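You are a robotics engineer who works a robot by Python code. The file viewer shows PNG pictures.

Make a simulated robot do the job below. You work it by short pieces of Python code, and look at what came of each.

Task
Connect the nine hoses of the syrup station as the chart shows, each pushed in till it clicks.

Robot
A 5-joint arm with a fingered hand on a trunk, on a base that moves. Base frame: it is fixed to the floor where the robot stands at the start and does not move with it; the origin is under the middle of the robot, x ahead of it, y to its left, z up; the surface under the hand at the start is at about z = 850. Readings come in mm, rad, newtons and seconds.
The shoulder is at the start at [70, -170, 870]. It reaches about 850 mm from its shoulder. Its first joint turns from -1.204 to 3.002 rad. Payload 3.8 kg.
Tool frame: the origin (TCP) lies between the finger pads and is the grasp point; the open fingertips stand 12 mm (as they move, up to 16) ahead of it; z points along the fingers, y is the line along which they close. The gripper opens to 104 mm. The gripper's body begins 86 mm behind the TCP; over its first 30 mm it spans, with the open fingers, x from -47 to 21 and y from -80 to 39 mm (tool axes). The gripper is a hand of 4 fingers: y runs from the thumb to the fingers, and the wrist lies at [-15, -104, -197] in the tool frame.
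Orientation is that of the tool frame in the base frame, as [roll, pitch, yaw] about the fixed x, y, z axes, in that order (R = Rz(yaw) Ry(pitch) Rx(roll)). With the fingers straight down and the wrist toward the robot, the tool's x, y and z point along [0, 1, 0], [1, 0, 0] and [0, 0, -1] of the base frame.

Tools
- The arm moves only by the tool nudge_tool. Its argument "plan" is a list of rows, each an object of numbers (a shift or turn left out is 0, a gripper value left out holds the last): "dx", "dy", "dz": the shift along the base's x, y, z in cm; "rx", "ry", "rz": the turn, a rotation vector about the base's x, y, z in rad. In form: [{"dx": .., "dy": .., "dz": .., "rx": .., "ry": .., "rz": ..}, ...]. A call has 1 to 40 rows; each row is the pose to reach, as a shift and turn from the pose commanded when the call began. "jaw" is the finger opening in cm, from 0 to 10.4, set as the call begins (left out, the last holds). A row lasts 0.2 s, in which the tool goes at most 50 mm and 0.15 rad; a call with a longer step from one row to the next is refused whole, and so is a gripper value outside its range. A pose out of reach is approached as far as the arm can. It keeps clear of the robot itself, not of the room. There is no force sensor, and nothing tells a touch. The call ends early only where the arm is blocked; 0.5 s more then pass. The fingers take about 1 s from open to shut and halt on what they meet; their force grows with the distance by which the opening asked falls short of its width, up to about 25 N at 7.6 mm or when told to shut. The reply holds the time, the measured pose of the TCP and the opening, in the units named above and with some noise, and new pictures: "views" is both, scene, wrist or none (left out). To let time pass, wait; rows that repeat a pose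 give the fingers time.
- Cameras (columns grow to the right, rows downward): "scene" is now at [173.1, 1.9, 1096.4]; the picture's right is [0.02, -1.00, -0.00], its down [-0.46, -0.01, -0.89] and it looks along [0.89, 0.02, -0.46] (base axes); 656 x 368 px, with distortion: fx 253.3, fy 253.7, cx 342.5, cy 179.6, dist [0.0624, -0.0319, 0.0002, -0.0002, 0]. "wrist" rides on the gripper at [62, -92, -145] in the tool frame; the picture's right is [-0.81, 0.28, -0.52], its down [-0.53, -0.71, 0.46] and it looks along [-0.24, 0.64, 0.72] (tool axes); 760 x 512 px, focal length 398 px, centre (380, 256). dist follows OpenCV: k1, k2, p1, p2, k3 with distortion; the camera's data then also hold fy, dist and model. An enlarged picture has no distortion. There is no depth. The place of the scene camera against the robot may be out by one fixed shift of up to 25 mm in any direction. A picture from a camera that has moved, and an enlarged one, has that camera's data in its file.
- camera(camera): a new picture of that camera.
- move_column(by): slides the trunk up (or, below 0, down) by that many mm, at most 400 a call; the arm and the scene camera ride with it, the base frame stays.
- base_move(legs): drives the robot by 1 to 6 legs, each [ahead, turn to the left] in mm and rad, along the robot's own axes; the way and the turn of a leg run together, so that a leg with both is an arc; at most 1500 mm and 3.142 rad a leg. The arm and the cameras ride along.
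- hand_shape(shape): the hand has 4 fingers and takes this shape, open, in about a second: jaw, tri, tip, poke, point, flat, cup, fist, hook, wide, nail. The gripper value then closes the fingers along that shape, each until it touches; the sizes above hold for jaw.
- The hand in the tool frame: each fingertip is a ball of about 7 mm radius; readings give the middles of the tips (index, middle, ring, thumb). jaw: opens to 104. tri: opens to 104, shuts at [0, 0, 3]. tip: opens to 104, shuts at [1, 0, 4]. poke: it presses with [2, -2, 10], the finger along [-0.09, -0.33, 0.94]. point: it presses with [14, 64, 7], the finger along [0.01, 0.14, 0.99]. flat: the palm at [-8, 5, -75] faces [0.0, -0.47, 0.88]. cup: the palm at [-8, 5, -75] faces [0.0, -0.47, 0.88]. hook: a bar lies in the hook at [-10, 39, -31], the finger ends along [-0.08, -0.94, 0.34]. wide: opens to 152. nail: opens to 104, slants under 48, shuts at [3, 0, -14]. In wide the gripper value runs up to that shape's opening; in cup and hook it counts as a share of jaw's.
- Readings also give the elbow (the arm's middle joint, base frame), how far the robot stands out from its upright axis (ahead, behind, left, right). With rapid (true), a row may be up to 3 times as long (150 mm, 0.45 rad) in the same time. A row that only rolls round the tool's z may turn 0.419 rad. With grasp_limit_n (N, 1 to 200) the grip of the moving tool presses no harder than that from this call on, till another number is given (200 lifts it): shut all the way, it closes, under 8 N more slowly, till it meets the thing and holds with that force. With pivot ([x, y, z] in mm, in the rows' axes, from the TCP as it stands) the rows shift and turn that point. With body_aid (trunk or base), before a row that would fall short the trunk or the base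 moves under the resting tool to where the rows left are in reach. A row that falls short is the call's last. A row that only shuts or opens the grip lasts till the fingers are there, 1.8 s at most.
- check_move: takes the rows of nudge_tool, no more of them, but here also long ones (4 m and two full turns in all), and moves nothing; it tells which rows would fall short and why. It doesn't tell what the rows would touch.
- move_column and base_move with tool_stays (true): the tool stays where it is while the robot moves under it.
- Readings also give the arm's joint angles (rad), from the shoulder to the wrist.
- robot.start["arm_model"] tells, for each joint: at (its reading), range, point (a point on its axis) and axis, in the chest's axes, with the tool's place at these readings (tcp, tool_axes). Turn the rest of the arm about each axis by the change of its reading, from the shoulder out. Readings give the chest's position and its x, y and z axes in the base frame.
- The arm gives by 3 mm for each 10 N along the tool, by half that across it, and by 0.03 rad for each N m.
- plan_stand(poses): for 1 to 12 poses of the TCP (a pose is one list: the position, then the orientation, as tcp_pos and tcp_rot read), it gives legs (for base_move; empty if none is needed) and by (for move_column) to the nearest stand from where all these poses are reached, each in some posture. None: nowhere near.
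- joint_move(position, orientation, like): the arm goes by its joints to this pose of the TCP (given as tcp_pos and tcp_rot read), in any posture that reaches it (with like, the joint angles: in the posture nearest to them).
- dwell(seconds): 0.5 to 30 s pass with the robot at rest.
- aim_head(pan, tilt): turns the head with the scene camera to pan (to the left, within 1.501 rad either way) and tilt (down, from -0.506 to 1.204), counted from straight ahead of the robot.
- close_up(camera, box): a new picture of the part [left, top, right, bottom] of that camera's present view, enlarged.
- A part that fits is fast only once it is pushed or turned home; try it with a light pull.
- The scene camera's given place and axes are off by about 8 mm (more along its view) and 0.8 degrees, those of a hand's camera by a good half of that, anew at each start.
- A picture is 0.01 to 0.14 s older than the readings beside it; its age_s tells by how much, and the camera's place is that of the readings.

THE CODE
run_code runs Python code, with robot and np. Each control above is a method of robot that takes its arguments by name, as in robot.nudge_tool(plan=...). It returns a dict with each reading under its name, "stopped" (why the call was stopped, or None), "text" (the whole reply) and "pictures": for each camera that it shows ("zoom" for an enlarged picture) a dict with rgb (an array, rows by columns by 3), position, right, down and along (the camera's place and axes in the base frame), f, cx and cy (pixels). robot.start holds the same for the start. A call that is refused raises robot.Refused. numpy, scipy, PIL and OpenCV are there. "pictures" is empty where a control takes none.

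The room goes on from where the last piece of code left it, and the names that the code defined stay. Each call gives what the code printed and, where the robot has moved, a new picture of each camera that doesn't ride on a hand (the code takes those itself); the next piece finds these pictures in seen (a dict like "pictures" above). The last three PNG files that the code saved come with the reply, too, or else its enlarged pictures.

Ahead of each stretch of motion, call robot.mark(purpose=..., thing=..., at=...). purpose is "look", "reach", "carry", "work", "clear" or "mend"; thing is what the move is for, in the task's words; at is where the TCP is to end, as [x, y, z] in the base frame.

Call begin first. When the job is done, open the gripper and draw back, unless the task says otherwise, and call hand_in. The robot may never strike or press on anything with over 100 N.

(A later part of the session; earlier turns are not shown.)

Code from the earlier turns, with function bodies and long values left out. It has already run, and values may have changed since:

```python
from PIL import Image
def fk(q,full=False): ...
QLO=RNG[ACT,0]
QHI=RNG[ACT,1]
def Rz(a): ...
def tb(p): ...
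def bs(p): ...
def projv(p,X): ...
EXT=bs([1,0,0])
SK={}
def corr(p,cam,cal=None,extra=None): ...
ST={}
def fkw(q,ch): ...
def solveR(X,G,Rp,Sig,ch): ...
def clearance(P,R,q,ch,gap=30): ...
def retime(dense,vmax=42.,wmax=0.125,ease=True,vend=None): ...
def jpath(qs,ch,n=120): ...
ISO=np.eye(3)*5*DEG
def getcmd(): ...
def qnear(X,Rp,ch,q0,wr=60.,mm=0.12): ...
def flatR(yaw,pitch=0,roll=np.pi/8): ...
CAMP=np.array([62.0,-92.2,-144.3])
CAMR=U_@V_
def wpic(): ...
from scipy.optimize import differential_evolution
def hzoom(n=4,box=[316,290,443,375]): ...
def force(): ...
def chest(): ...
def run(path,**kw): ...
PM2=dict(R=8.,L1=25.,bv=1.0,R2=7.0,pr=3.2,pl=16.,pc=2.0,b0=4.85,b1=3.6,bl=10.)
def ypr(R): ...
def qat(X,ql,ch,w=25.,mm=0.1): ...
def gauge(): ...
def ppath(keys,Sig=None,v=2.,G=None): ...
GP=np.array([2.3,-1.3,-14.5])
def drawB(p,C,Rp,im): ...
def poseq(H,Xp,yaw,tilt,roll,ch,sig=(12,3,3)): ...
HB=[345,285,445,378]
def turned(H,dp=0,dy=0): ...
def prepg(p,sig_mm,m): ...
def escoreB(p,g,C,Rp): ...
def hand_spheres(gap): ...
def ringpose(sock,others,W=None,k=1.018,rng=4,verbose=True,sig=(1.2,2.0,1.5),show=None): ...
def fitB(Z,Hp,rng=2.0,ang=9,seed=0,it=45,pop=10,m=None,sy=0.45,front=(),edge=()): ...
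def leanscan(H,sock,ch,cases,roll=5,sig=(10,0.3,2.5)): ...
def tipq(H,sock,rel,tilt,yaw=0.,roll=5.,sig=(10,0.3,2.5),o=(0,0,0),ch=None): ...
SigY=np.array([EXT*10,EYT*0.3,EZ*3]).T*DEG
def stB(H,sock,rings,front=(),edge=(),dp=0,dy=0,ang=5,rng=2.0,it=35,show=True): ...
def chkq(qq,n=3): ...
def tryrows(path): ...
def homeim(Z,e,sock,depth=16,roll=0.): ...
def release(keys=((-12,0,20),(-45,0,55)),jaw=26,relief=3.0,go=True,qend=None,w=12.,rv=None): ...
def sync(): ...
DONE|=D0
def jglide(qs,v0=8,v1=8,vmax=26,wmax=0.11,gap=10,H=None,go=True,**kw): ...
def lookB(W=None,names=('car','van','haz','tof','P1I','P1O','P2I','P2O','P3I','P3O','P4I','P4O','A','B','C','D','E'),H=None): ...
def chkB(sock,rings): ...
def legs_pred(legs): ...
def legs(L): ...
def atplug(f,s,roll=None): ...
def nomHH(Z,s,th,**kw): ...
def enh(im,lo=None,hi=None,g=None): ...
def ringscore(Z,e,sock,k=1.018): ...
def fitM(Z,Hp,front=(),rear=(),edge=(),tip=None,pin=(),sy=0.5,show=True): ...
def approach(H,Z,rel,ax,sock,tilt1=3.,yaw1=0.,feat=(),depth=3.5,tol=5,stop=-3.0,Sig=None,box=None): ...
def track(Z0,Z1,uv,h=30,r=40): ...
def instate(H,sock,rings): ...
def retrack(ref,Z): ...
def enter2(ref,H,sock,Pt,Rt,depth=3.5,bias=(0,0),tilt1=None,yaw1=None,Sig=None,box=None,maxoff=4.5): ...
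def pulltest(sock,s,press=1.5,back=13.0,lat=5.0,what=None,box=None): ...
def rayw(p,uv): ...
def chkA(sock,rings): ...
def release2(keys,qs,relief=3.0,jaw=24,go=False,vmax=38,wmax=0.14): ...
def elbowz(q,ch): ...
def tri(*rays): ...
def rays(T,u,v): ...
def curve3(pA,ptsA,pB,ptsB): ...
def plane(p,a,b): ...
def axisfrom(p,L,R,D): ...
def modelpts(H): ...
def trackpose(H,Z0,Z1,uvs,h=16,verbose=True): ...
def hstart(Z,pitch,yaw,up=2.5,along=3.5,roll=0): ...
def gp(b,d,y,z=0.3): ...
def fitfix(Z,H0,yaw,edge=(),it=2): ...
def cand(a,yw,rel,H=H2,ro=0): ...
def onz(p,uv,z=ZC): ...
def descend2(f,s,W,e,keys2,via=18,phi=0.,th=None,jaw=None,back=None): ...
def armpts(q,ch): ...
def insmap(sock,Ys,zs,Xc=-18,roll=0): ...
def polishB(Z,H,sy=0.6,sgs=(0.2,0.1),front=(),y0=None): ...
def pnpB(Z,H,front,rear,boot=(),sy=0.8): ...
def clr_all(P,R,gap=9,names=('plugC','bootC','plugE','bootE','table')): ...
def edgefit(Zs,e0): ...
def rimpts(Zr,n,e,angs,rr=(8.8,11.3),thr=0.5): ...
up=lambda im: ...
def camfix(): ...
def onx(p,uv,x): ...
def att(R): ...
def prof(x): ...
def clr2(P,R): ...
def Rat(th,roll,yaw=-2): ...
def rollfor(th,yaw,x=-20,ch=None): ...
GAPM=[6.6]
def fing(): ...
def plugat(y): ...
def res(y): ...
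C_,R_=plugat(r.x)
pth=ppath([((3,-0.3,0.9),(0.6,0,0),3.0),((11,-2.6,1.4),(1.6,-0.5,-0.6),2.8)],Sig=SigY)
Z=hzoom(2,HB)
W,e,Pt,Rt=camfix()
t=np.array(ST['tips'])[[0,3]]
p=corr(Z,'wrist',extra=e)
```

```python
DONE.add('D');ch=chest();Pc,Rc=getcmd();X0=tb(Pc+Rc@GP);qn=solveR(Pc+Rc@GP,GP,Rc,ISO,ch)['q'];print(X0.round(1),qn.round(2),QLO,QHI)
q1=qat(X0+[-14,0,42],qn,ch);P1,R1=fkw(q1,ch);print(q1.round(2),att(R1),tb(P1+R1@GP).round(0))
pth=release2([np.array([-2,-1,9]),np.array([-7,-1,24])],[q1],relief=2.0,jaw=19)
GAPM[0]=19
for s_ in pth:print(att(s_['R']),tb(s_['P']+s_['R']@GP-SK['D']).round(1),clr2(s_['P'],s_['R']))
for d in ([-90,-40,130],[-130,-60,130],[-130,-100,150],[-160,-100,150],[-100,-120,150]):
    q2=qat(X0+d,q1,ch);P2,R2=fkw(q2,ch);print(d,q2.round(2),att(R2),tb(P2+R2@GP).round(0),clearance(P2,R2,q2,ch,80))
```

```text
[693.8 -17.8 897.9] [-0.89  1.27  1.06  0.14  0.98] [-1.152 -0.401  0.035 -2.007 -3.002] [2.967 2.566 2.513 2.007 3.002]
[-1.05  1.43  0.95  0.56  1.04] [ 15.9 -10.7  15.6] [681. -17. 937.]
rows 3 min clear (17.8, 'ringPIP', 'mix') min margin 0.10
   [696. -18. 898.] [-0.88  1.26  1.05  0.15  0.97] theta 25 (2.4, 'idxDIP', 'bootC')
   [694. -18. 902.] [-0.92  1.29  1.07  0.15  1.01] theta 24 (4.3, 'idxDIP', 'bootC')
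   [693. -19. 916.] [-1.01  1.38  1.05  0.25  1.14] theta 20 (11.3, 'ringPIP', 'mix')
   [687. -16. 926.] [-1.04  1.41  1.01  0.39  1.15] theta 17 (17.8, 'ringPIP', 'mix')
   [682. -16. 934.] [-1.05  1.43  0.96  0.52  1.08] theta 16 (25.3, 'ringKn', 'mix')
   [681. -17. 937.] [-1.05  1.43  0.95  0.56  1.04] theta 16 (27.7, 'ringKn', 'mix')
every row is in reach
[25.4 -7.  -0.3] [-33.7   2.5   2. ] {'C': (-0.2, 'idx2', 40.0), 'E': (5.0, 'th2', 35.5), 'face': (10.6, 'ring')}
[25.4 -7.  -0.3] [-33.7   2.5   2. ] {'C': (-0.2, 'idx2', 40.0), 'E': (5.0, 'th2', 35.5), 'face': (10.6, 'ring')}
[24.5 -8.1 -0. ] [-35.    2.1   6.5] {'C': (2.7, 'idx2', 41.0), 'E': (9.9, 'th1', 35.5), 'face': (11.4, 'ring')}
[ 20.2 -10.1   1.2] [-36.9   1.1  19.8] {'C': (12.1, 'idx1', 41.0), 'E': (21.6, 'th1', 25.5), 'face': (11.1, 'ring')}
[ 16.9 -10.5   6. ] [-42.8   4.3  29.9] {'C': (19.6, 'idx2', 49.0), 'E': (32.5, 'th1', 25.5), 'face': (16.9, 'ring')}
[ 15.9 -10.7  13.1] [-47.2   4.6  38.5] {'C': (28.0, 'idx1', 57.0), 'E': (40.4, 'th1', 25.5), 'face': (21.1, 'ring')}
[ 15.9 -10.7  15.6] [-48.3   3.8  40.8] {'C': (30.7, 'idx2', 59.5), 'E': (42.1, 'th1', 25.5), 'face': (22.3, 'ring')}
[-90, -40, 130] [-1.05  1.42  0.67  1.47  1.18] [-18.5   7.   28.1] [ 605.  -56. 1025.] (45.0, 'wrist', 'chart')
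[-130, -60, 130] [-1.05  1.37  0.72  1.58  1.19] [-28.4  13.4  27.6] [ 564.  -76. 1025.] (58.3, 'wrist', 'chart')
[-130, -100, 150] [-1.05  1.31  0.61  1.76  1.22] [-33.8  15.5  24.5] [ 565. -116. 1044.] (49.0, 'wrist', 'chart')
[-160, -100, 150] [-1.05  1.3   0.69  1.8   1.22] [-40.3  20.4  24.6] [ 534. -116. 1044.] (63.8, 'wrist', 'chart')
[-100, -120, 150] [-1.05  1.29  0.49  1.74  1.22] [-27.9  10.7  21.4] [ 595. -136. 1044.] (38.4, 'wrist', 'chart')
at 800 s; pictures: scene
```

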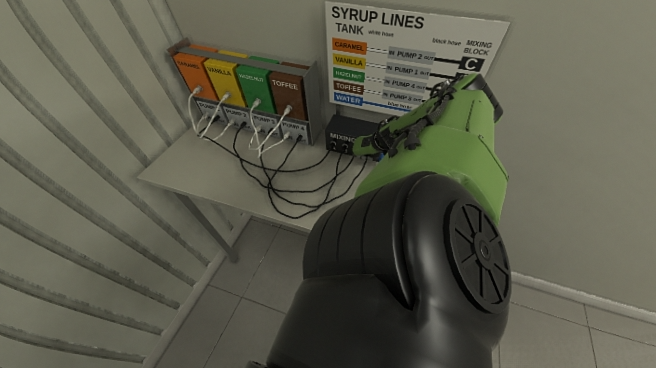

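```python
def release3(keys,qs,relief,jaw=19,vmax=38,wmax=0.14):
    ch=chest();Pc,Rc=getcmd();X0=Pc+Rc@GP+bs(relief);h=solveR(X0,GP,Rc,ISO,ch);X0t=tb(X0);ql=h['q'];mid=[]
    for k in keys:
        ql=qnear(bs(X0t+k),Rc,ch,ql,wr=40,mm=0.12)['q'];mid.append(ql)
    dense=jpath([h['q']]+mid+list(qs),ch,n=120);P0,P1=dense[0]['P'],dense[-1]['P']
    for d_ in dense:d_['v']=min(vmax,np.linalg.norm(d_['P']-P0)*0.6+10,np.linalg.norm(d_['P']-P1)*0.6+20)
    path=[h,h]+retime(dense,wmax=wmax);print(tryrows(path));return path
q1=qat(X0+[-16,-8,46],qn,ch);print(q1.round(2),tb(SK['wat']).round(0))
pth=release3([np.array([-2,0,9]),np.array([-7,-1,24])],[q1],(1.8,-2.4,0))
for s_ in pth:print(att(s_['R']),tb(s_['P']+s_['R']@GP-SK['D']).round(1),clr2(s_['P'],s_['R']))
robot.mark(purpose='clear',thing='black hose plug in D',at=[float(v) for v in pth[-1]['P']])
run(pth,jaw=19)
W=wpic();Image.fromarray(enh(W['rgb'])).save('w.png')
```

```text
[-1.05  1.42  0.91  0.64  1.05] [ 730. -234.  896.]
every row is in reach
[25.1 -7.3 -0.2] [-33.9   0.1   2. ] {'C': (1.4, 'idx2', 41.5), 'E': (4.3, 'th1', 35.5), 'face': (10.7, 'ring')}
[25.1 -7.3 -0.2] [-33.9   0.1   2. ] {'C': (1.4, 'idx2', 41.5), 'E': (4.3, 'th1', 35.5), 'face': (10.7, 'ring')}
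[24.1 -8.4  0. ] [-35.3   0.4   7. ] {'C': (4.1, 'idx2', 41.5), 'E': (10.0, 'th1', 35.5), 'face': (11.5, 'ring')}
[ 19.4 -10.2   1.8] [-37.6  -0.4  21.1] {'C': (14.1, 'idx2', 42.0), 'E': (22.2, 'th1', 25.5), 'face': (11.5, 'ring')}
[ 15.7 -10.2   6.6] [-43.9   0.   30.8] {'C': (22.4, 'idx1', 50.5), 'E': (31.8, 'th1', 25.5), 'face': (17.5, 'ring')}
[13.6 -9.8 13.3] [-48.9  -2.5  41.1] {'C': (33.6, 'idx2', 59.0), 'E': (40.2, 'th1', 25.5), 'face': (21.2, 'ring')}
[13.3 -9.6 16.1] [-50.2  -4.1  44.5] {'C': (37.8, 'idx1', 61.5), 'E': (42.6, 'th1', 25.5), 'face': (22.4, 'ring')}
t 801.7 tcp [684.  -22.9 925.7] err [-0.4  1.  -1. ] [ 4. -4.  1.] gap 19.8 trunk+0 stopped: None
   push -0 N, side lean -0.1
at 802 s; pictures: scene, w.png
```

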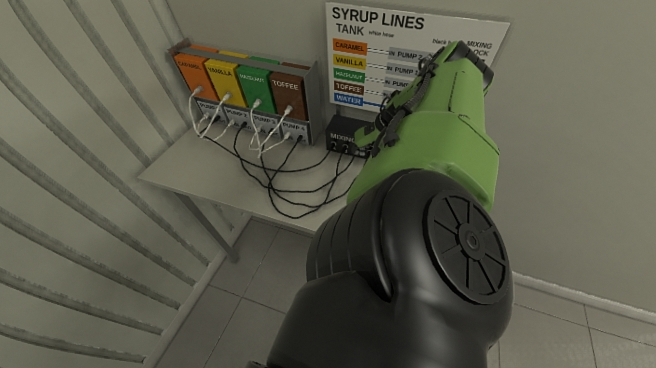

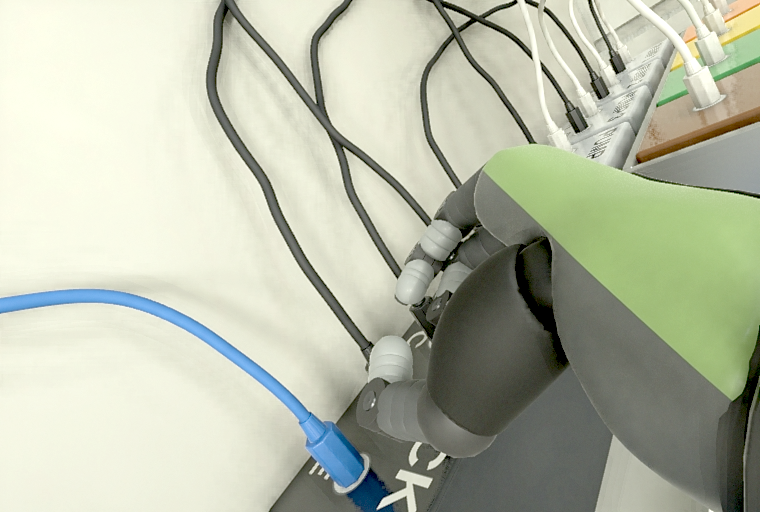

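```python
ch=chest();Pc,Rc=getcmd();qn=solveR(Pc+Rc@GP,GP,Rc,ISO,ch)['q']
def camuv(P,R,X):
    Rcam=R@CAMR;pos=P+R@CAMP;d=(X-pos)@Rcam;return np.stack([380+398*d[:,0]/d[:,2],256+398*d[:,1]/d[:,2]],1),d[:,2]
TG=np.array([SK[n]-EXT*8 for n in 'ABCDE'])
def cost(q):
    P,R=fkw(q,ch);uv,dz=camuv(P,R,TG);g=tb(P+R@GP)
    c=0.6*np.sum((q-qn)**2*[1,1,1,0.5,0.5])
    c+=np.sum(np.maximum(uv[:,0]-330,0)**2+np.maximum(50-uv[:,0],0)**2+np.maximum(uv[:,1]-440,0)**2+np.maximum(40-uv[:,1],0)**2)/2500+np.sum(np.maximum(60-dz,0)**2)/100
    c+=(max(g[0]-600,0)/15)**2+(max(985-g[2],0)/10)**2+(max(55-clearance(P,R,q,ch,80)[0],0)/5)**2
    return c
best=[]
for sd in range(3):
    de=differential_evolution(cost,list(zip(QLO+0.1,QHI-0.1)),seed=sd,maxiter=120,popsize=14,tol=1e-4,polish=True,x0=np.clip(qn,QLO+0.11,QHI-0.11));P,R=fkw(de.x,ch)
    print(round(de.fun,2),de.x.round(2),att(R),tb(P+R@GP).round(0),clearance(P,R,de.x,ch,80),camuv(P,R,TG)[0].round(0).tolist());best.append(de.x)
```

```text
1.4 [-1.05  1.61  1.83 -1.01  0.57] [ 68.  -34.7   5.5] [601.  70. 985.] (95.1, 'idxDIP', 'bootA') [[329.0, 301.0], [278.0, 326.0], [217.0, 357.0], [142.0, 395.0], [49.0, 442.0]]
1.4 [-1.05  1.61  1.83 -1.01  0.57] [ 68.  -34.7   5.5] [601.  70. 985.] (95.1, 'idxDIP', 'bootA') [[329.0, 301.0], [278.0, 326.0], [217.0, 357.0], [142.0, 395.0], [49.0, 442.0]]
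1.4 [-1.05  1.61  1.83 -1.01  0.57] [ 68.  -34.7   5.5] [601.  70. 985.] (95.1, 'idxDIP', 'bootA') [[329.0, 301.0], [278.0, 326.0], [217.0, 357.0], [142.0, 395.0], [49.0, 442.0]]
at 802 s; pictures: none, as the robot has not moved
```

```python
qe=best[0];qm=qat(np.array([650,10,968]),qn*0.6+qe*0.4,ch,w=40)
dense=jpath([qn,qm,qe],ch,n=40)
for d_ in dense[::4]:print(tb(d_['P']+d_['R']@GP).round(0),d_['q'].round(2),clearance(d_['P'],d_['R'],d_['q'],ch,80))
jglide([qm,qe],v0=14,v1=14,vmax=38,wmax=0.14,gap=80,go=False)
```

```text
[679. -24. 941.] [-1.05  1.41  0.92  0.63  1.04] (28.5, 'ringKn', 'mix')
[645.  24. 955.] [-1.05  1.5   0.99  0.71  0.95] (53.7, 'thIP', 'mix')
[618.  43. 951.] [-1.05  1.53  1.07  0.69  0.88] (61.7, 'thDist', 'bootC')
[594.  58. 947.] [-1.05  1.55  1.15  0.64  0.81] (66.7, 'thIP', 'bootC')
[575.  72. 941.] [-1.05  1.57  1.23  0.56  0.75] (73.2, 'thIP', 'bootC')
[561.  83. 934.] [-1.05  1.58  1.33  0.43  0.7 ] (76.2, 'idxDIP', 'table')
[554.  92. 928.] [-1.05  1.59  1.42  0.25  0.66] (66.9, 'idxDIP', 'table')
[556.  98. 925.] [-1.05  1.6   1.52  0.01  0.62] (59.8, 'idxDIP', 'table')
[567.  97. 931.] [-1.05  1.6   1.63 -0.3   0.59] (60.3, 'idxDIP', 'table')
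[586.  87. 953.] [-1.05  1.61  1.74 -0.68  0.58] (76.3, 'idxDIP', 'table')
rows 16 min clear (31.1, 'thIP', 'mix') min margin 0.10
   [676. -13. 945.] [-1.03  1.42  0.92  0.65  1.03] 
   [633.  31. 953.] [-1.05  1.51  1.02  0.7   0.93] 
   [571.  70. 940.] [-1.05  1.56  1.24  0.57  0.77] 
   [546.  92. 927.] [-1.05  1.59  1.43  0.25  0.66] 
   [551.  98. 925.] [-1.05  1.6   1.56 -0.06  0.62] 
   [566.  96. 934.] [-1.05  1.61  1.66 -0.37  0.59] 
   [584.  87. 954.] [-1.05  1.61  1.75 -0.69  0.58] 
   [599.  72. 981.] [-1.05  1.61  1.82 -0.98  0.57] 
would fall short: row 15, 16 (row 15: the arm can't take that pose from this posture; short by 21.0 mm and 0.105 rad; another posture of the arm reaches the last pose; wi
at 802 s; pictures: scene
```

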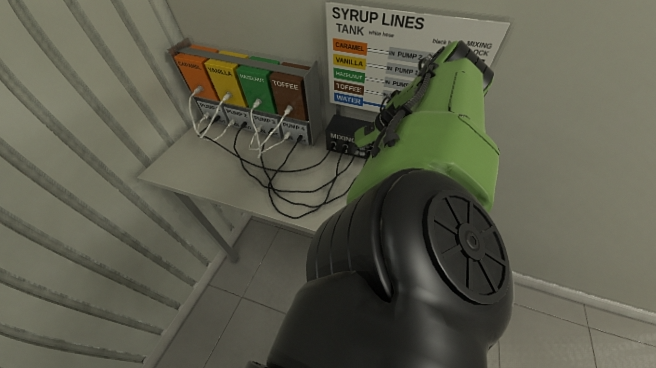

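```python
camS=np.array(seen['scene']['position'])
def armspheres(q):
    P,R=fkw(q,ch);H=hand_spheres(80);C=P+H[:,:3]@R.T;pts=fk(q,True)[2];e_=ch[0]+ch[1]@pts[2];w_=ch[0]+ch[1]@pts[3];s=ch[0]+ch[1]@pts[1]
    ex=[e_+(w_-e_)*t for t in (0,.25,.5,.75,1)]+[s+(e_-s)*t for t in(0,.25,.5,.75)]
    return np.vstack([C,ex]),np.array(list(H[:,3])+[65,60,55,50,45]+[75,75,70,70])
def scenevis(q):
    C,r=armspheres(q);out=[]
    for X in TG:
        d=X-camS;L=np.linalg.norm(d);d/=L;t=np.clip((C-camS)@d,0,L);out.append((np.linalg.norm(C-camS-np.outer(t,d),axis=1)-r).min())
    return np.array(out)
print(scenevis(qn).round(0))
def pathpen(q):
    c=0;g0=tb(Pc+Rc@GP)
    for t in(0.15,0.3,0.5,0.75,1):
        qq=qn+(q-qn)*t;P,R=fkw(qq,ch);g=tb(P+R@GP);c+=(max(g0[2]+30*t-g[2],0)/5)**2+(max(25+25*t-clearance(P,R,qq,ch,80)[0],0)/5)**2
    return c+(max(g[0]-600,0)/15)**2
def costS(q):return 0.6*np.sum((q-qn)**2*[1,1,1,0.5,0.5])+pathpen(q)+np.sum((np.maximum(8-scenevis(q),0)/15)**2)
def costW(q):
    P,R=fkw(q,ch);uv,dz=camuv(P,R,TG[1:4])
    return 0.6*np.sum((q-qn)**2*[1,1,1,0.5,0.5])+pathpen(q)+np.sum(np.maximum(uv[:,0]-330,0)**2+np.maximum(30-uv[:,0],0)**2+np.maximum(uv[:,1]-480,0)**2+np.maximum(30-uv[:,1],0)**2)/2500+np.sum(np.maximum(60-dz,0)**2)/100
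cands=[]
for cf in(costS,costW):
    de=differential_evolution(cf,list(zip(QLO+0.1,QHI-0.1)),seed=0,maxiter=70,popsize=10,tol=1e-3,polish=True,x0=np.clip(qn,QLO+0.11,QHI-0.11));P,R=fkw(de.x,ch)
    print(round(de.fun,2),de.x.round(2),att(R),tb(P+R@GP).round(0),clearance(P,R,de.x,ch,80),scenevis(de.x).round(0),camuv(P,R,TG)[0].round(0).tolist());cands.append(de.x)
```

```text
[  9.  -2. -13. -24. -35.]
3.87 [0.94 2.47 0.96 0.65 1.07] [34.7 65.5 53.4] [ 501. -185. 1976.] (310.2, 'thIP', 'wall') [14.  9.  4.  0. -3.] [[774.0, 302.0], [743.0, 293.0], [713.0, 285.0], [685.0, 276.0], [658.0, 269.0]]
7.85 [-0.73  1.11  0.19  1.91  0.35] [-0.6 36.2 47.3] [ 622. -134. 1028.] (58.3, 'wrist', 'chart') [ 14.   9.   4.  -4. -15.] [[391.0, 476.0], [375.0, 492.0], [355.0, 513.0], [328.0, 540.0], [292.0, 576.0]]
at 802 s; pictures: none, as the robot has not moved
```

```python
print({k:(v if np.size(v)<5 else '...') for k,v in ST.items() if k not in('tips',)})
ch0=chest()
def moved(d,a,ch,base):
    hd=np.arctan2(ch[1][1,0],ch[1][0,0]);loc=np.array([d*np.sin(a)/a,d*(1-np.cos(a))/a,0]) if abs(a)>1e-6 else np.array([d,0,0])
    f=lambda X:base+Rz(hd)@loc+Rz(a)@(X-base)
    return (f(ch[0]),Rz(a)@ch[1]),f
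```

```text
{'P': array([ 672.5, -127.2,  925.7]), 'R': '...', 'q': '...', 'gap': 19.8, 'CP': array([ -49.7, -210.9, 1384.7]), 'CR': '...', 'xyh': array([ -50.4  , -207.8  ,    1.423]), 't': 801.7, 'trunk': [-835.0, 105.0]}
at 802 s; pictures: none, as the robot has not moved
```

```python
def cost2(q):
    P,R=fkw(q,ch);uv,dz=camuv(P,R,TG[2:4]);g=tb(P+R@GP)
    c=0.6*np.sum((q-qn)**2*[1,1,1,0.5,0.5])
    c+=np.sum(np.maximum(uv[:,0]-320,0)**2+np.maximum(50-uv[:,0],0)**2+np.maximum(uv[:,1]-440,0)**2+np.maximum(40-uv[:,1],0)**2)/2500+np.sum(np.maximum(60-dz,0)**2)/100
    c+=(max(g[0]-615,0)/15)**2+(max(975-g[2],0)/10)**2+(max(55-clearance(P,R,q,ch,80)[0],0)/5)**2
    return c
bd=list(zip(QLO+0.1,QHI-0.1));bd[2]=(0.2,1.62)
de=differential_evolution(cost2,bd,seed=0,maxiter=100,popsize=12,tol=1e-4,polish=True);qe=de.x;P,R=fkw(qe,ch)
print(round(de.fun,2),qe.round(2),att(R),tb(P+R@GP).round(0),clearance(P,R,qe,ch,80),camuv(P,R,TG)[0].round(0).tolist())
g0=tb(Pc+Rc@GP);g1=tb(P+R@GP);vias=[qat(g0+(g1-g0)*t,qn+(qe-qn)*t,ch,w=15) for t in(0.33,0.66)]
for d_ in jpath([qn]+vias+[qe],ch,n=40)[::4]:print(tb(d_['P']+d_['R']@GP).round(0),d_['q'].round(2),clearance(d_['P'],d_['R'],d_['q'],ch,80))
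jglide(vias+[qe],v0=14,v1=14,vmax=38,wmax=0.14,gap=80,go=False)
```

```text
1.96 [-0.33  1.04  1.62 -1.38  0.73] [ 33.7  -1.  -40.7] [617.  91. 975.] (77.8, 'idxDIP', 'bootA') [[336.0, 254.0], [328.0, 317.0], [321.0, 379.0], [314.0, 443.0], [307.0, 507.0]]
[679. -24. 941.] [-1.05  1.41  0.92  0.63  1.04] (28.5, 'ringKn', 'mix')
[627.  24. 939.] [-1.05  1.48  1.06  0.61  1.04] (49.0, 'thDist', 'bootD')
[596.  40. 923.] [-1.03  1.47  1.2   0.46  1.02] (57.2, 'thIP', 'bootD')
[584.  55. 912.] [-1.01  1.45  1.33  0.22  0.98] (55.7, 'idxDIP', 'table')
[588.  67. 909.] [-0.97  1.42  1.45 -0.07  0.94] (51.0, 'idxDIP', 'table')
[601.  72. 918.] [-0.91  1.39  1.55 -0.39  0.89] (57.4, 'idxDIP', 'table')
[618.  67. 935.] [-0.85  1.35  1.62 -0.69  0.84] (55.5, 'idxDIP', 'bootA')
[633.  57. 955.] [-0.78  1.31  1.65 -0.94  0.8 ] (54.8, 'idxDIP', 'bootA')
[642.  51. 970.] [-0.69  1.25  1.66 -1.13  0.77] (65.1, 'idxDIP', 'bootB')
[632.  68. 975.] [-0.5   1.13  1.64 -1.28  0.75] (73.1, 'idxDIP', 'bootA')
rows 18 min clear (31.5, 'thIP', 'mix') min margin 0.10
   [676. -11. 945.] [-1.04  1.42  0.92  0.64  1.04] 
   [627.  25. 939.] [-1.05  1.48  1.07  0.6   1.04] 
   [588.  50. 915.] [-1.02  1.46  1.28  0.32  1.  ] 
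   [587.  64. 909.] [-0.98  1.43  1.42  0.    0.95] 
   [598.  71. 915.] [-0.93  1.4   1.52 -0.31  0.9 ] 
   [614.  69. 931.] [-0.87  1.36  1.6  -0.63  0.85] 
   [633.  57. 955.] [-0.79  1.31  1.65 -0.94  0.8 ] 
   [639.  57. 974.] [-0.61  1.2   1.65 -1.2   0.76] 
   [619.  87. 975.] [-0.36  1.05  1.63 -1.37  0.74] 
every row is in reach
at 802 s; pictures: scene
```

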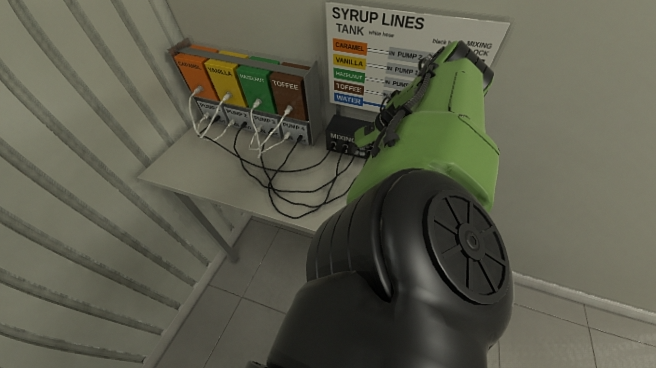

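```python
qe=qat(np.array([585,-100,1025]),qn,ch,w=25);vias=[qat(g0+(np.array([585,-100,1025])-g0)*0.5+[-8,8,0],qn+(qe-qn)*0.55,ch,w=15)]
ds=jpath([qn]+vias+[qe],ch,n=41)
for d_ in ds[::5]:print(tb(d_['P']+d_['R']@GP).round(0),d_['q'].round(2),clearance(d_['P'],d_['R'],d_['q'],ch,80))
print(scenevis(qe).round(0));jglide(vias+[qe],v0=14,v1=14,vmax=38,wmax=0.14,gap=80,go=False)
```

```text
[679. -24. 941.] [-1.05  1.41  0.92  0.63  1.04] (28.5, 'ringKn', 'mix')
[668. -27. 947.] [-1.05  1.41  0.88  0.75  1.06] (38.0, 'thIP', 'mix')
[657. -33. 955.] [-1.05  1.4   0.85  0.87  1.08] (48.4, 'thIP', 'mix')
[645. -39. 964.] [-1.05  1.4   0.81  0.99  1.1 ] (59.6, 'thIP', 'mix')
[633. -47. 974.] [-1.05  1.39  0.78  1.11  1.12] (64.7, 'wrist', 'chart')
[621. -56. 985.] [-1.05  1.38  0.74  1.23  1.13] (59.7, 'wrist', 'chart')
[610. -68. 997.] [-1.05  1.37  0.71  1.34  1.15] (55.6, 'wrist', 'chart')
[ 598.  -82. 1009.] [-1.05  1.35  0.67  1.46  1.17] (52.5, 'wrist', 'chart')
[ 586.  -98. 1022.] [-1.05  1.33  0.64  1.58  1.19] (50.4, 'wrist', 'chart')
[ 14.   5.  -6. -17. -28.]
rows 8 min clear (32.6, 'thIP', 'mix') min margin 0.10
   [674. -23. 945.] [-1.03  1.4   0.89  0.7   1.05] 
   [644. -40. 964.] [-1.05  1.39  0.81  1.    1.1 ] 
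   [614. -64. 993.] [-1.05  1.37  0.72  1.3   1.15] 
   [ 588.  -95. 1019.] [-1.05  1.33  0.65  1.56  1.18] 
every row is in reach
at 802 s; pictures: scene
```

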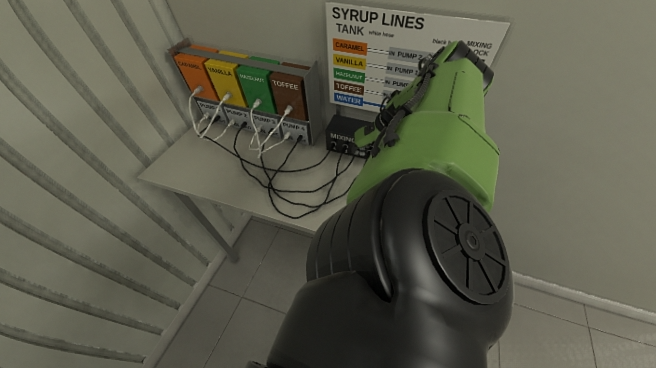

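```python
Za=hzoom(2,[270,250,500,512]);Image.fromarray(enh(Za['rgb'])).save('z.png')
Pe,Re=fkw(qe,ch);robot.mark(purpose='clear',thing='syrup station, all hoses connected',at=[float(v) for v in Pe])
jglide(vias+[qe],v0=14,v1=14,vmax=38,wmax=0.14,gap=80,jaw=80)
W=wpic();Image.fromarray(enh(W['rgb'])).save('w.png')
zs=[robot.close_up(camera='scene',box=[300,100,410,175])['pictures']['zoom']['rgb'].astype(float) for i in range(3)]
Image.fromarray(enh(np.mean(zs,0).astype(np.uint8))).save('s.png')
```

```text
rows 8 min clear (32.6, 'thIP', 'mix') min margin 0.10
t 803.8 tcp [ 582.3  -96.6 1008. ] err [ 1.4 -0.1 -0. ] [2. 4. 2.] gap 79.7 trunk+0 stopped: None
   push 1 N, side lean 0.1
at 804 s; pictures: scene, z.png, w.png, s.png
```

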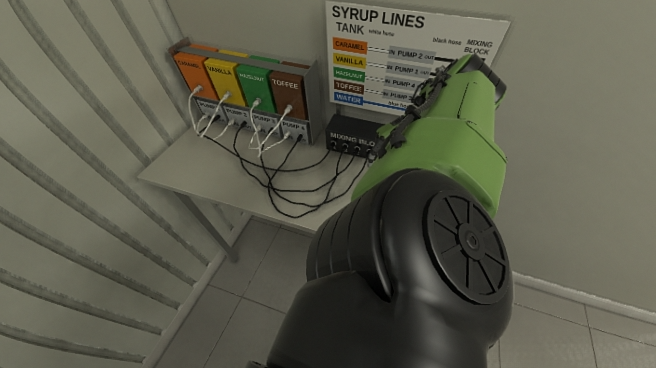

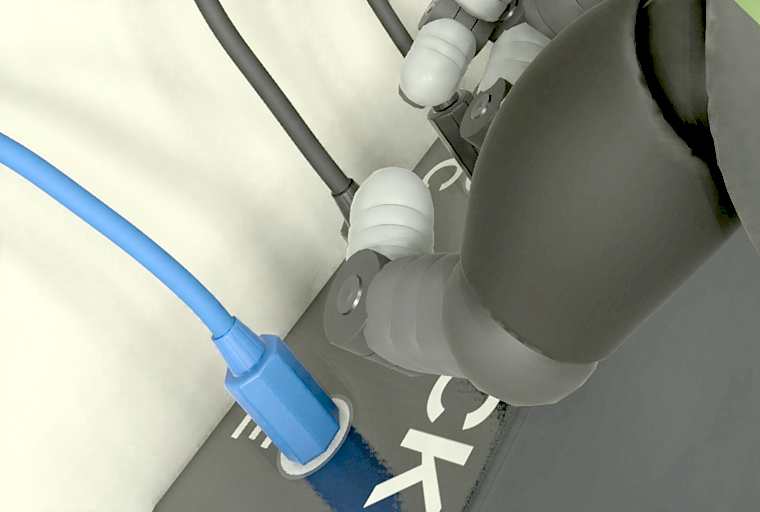

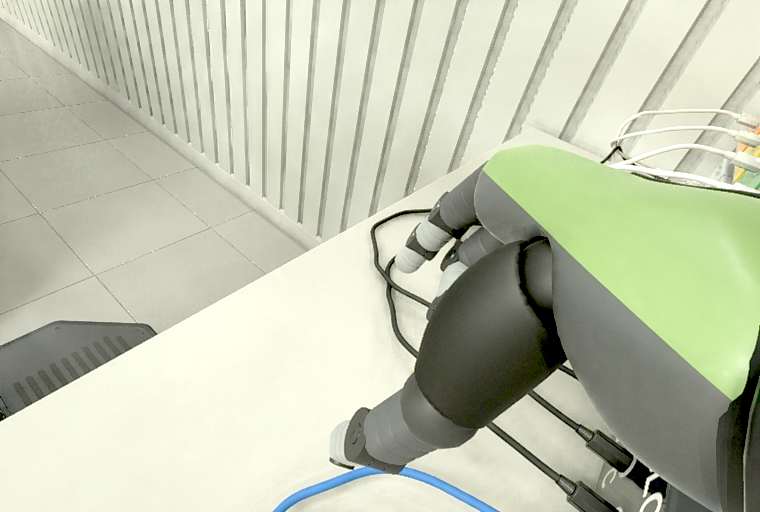

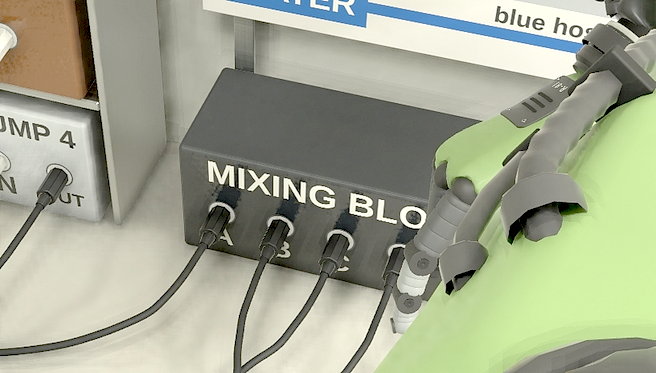

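```python
def sz(box,n=4):
    zs=[robot.close_up(camera='scene',box=box)['pictures']['zoom']['rgb'].astype(float) for i in range(n)];return enh(np.mean(zs,0).astype(np.uint8))
Image.fromarray(np.vstack([np.hstack([sz([175,75,255,120]),sz([235,85,315,130])]),np.hstack([sz([185,100,265,145]),sz([240,112,320,157])])])).save('s.png')
Image.fromarray(np.hstack([sz([170,60,400,230]),sz([322,128,392,168])]) if sz([170,60,400,230],1).shape[0]==sz([322,128,392,168],1).shape[0] else sz([170,60,400,230])).save('s2.png')
Zb=hzoom(3,[540,405,690,506]);pb=corr(Zb,'wrist');im=enh(Zb['rgb'])
Image.fromarray(im).save('z.png')
```

```text
at 804 s; pictures: s.png, s2.png, z.png
```

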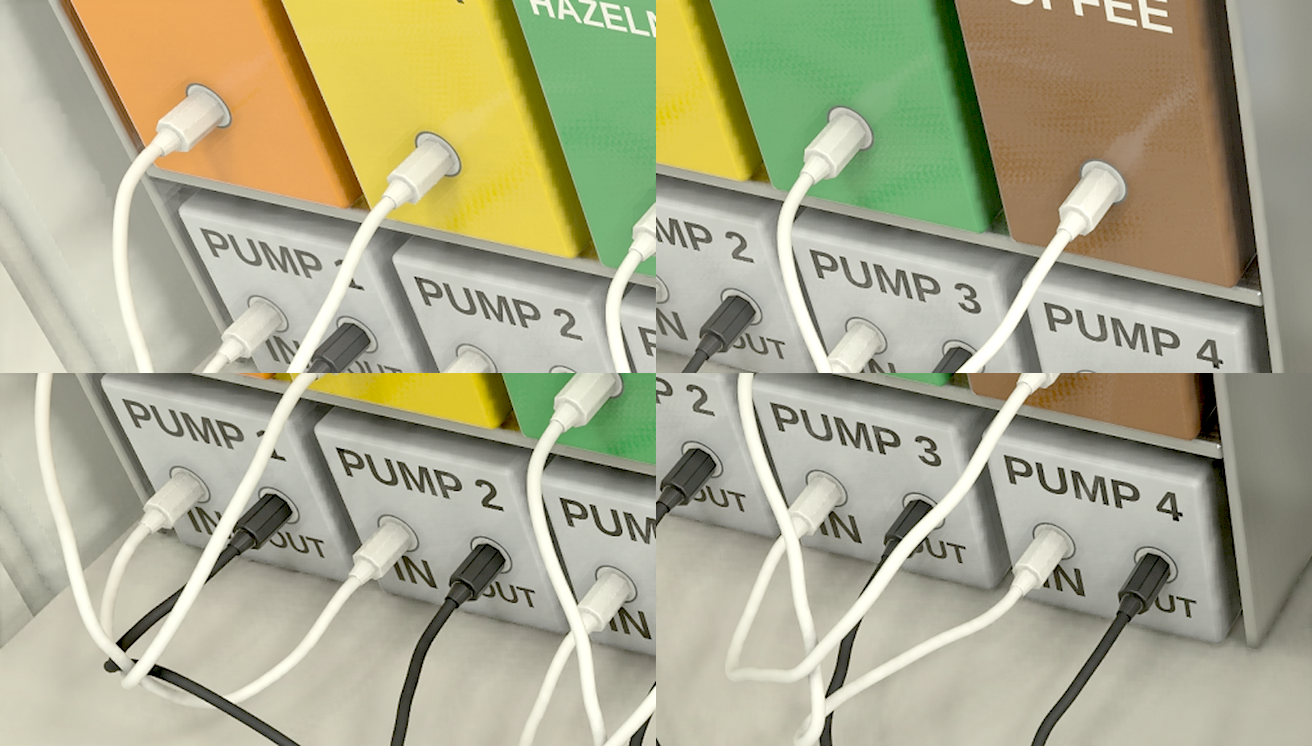

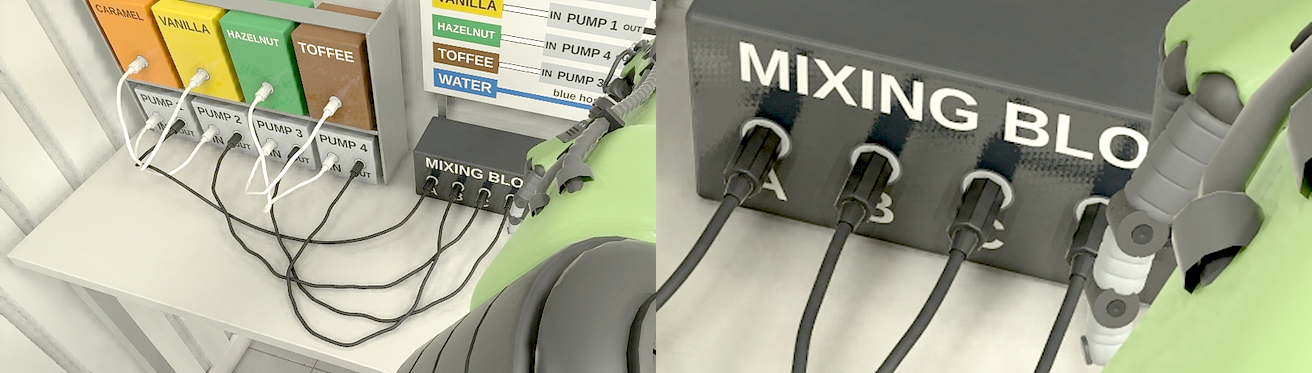

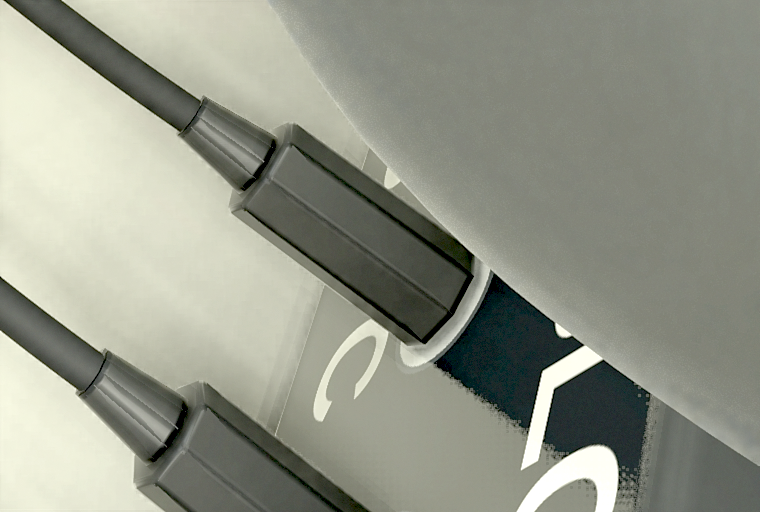

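```python
Image.fromarray(np.vstack([np.hstack([sz([215,115,375,222]) ,sz([250,165,310,205])[:sz([215,115,375,222],1).shape[0]]]) if False else sz([215,118,395,222])[:,:656],sz([248,165,318,205])[:,:656]])).save('s.png')
Zb=hzoom(3,[540,411,690,512]);im=enh(Zb['rgb']);pb=corr(Zb,'wrist')
an=np.pi/8+np.arange(8)*np.pi/4
def bootpts(p,n,d=16):
    Bc=SK[n]+EXT*(d-42-PM2['bl']);w=p['position']-Bc;w-=EXT*(w@EXT);w/=np.linalg.norm(w);tt=np.cross(EXT,w);return projv(p,np.array([Bc+tt*PM2['b1'],Bc-tt*PM2['b1']]))
print(bootpts(pb,'C').round(0),bootpts(pb,'D').round(0),bootpts(pb,'D',12).round(0))
for n in 'CD':im=drawB(pb,SK[n]-13*EXT,flatR(0,0,0),im)
Image.fromarray(np.hstack([im,enh(Zb['rgb'])])).save('z.png')
```

```text
[[153. 102.]
 [182.  60.]] [[ 45. 357.]
 [ 76. 308.]] [[ 16. 334.]
 [ 47. 285.]]
at 804 s; pictures: s.png, z.png
```

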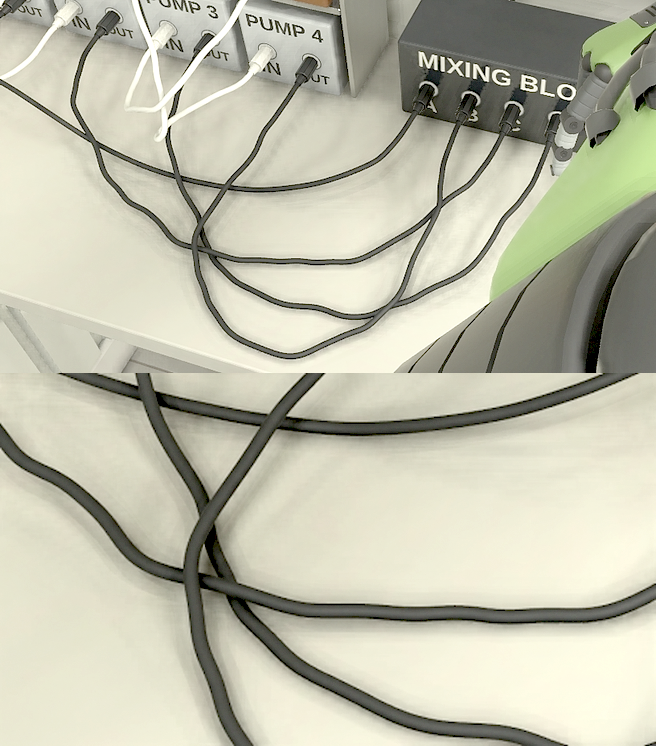

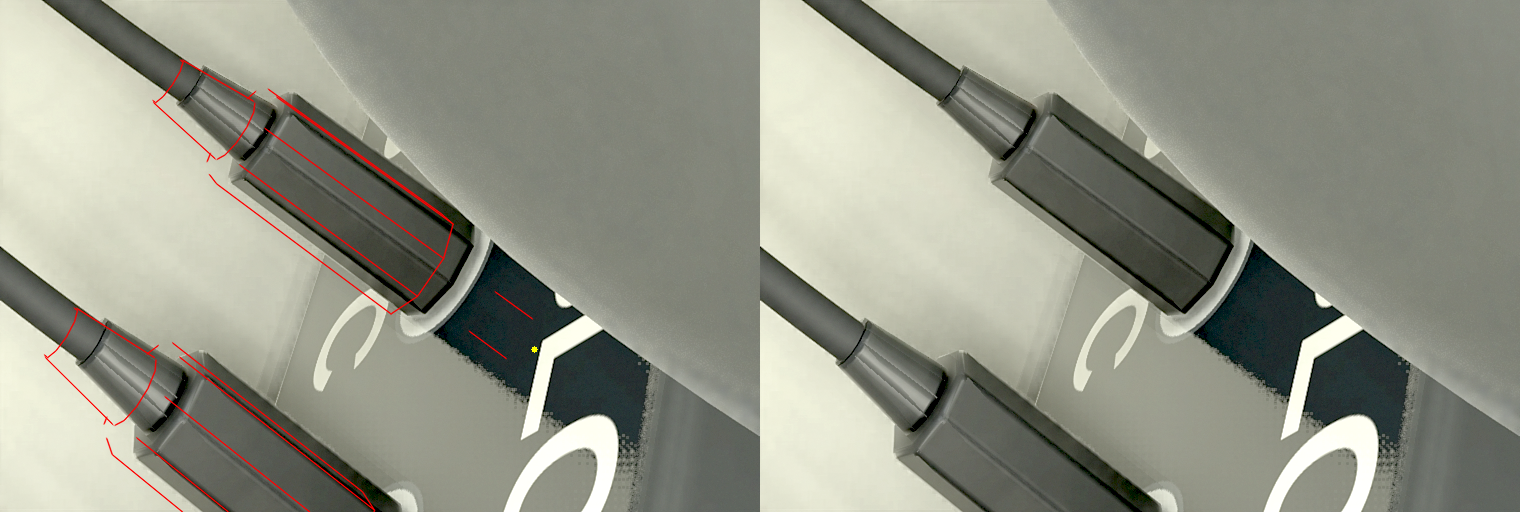

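Request:
hand_in()

```text
Handed in.
```

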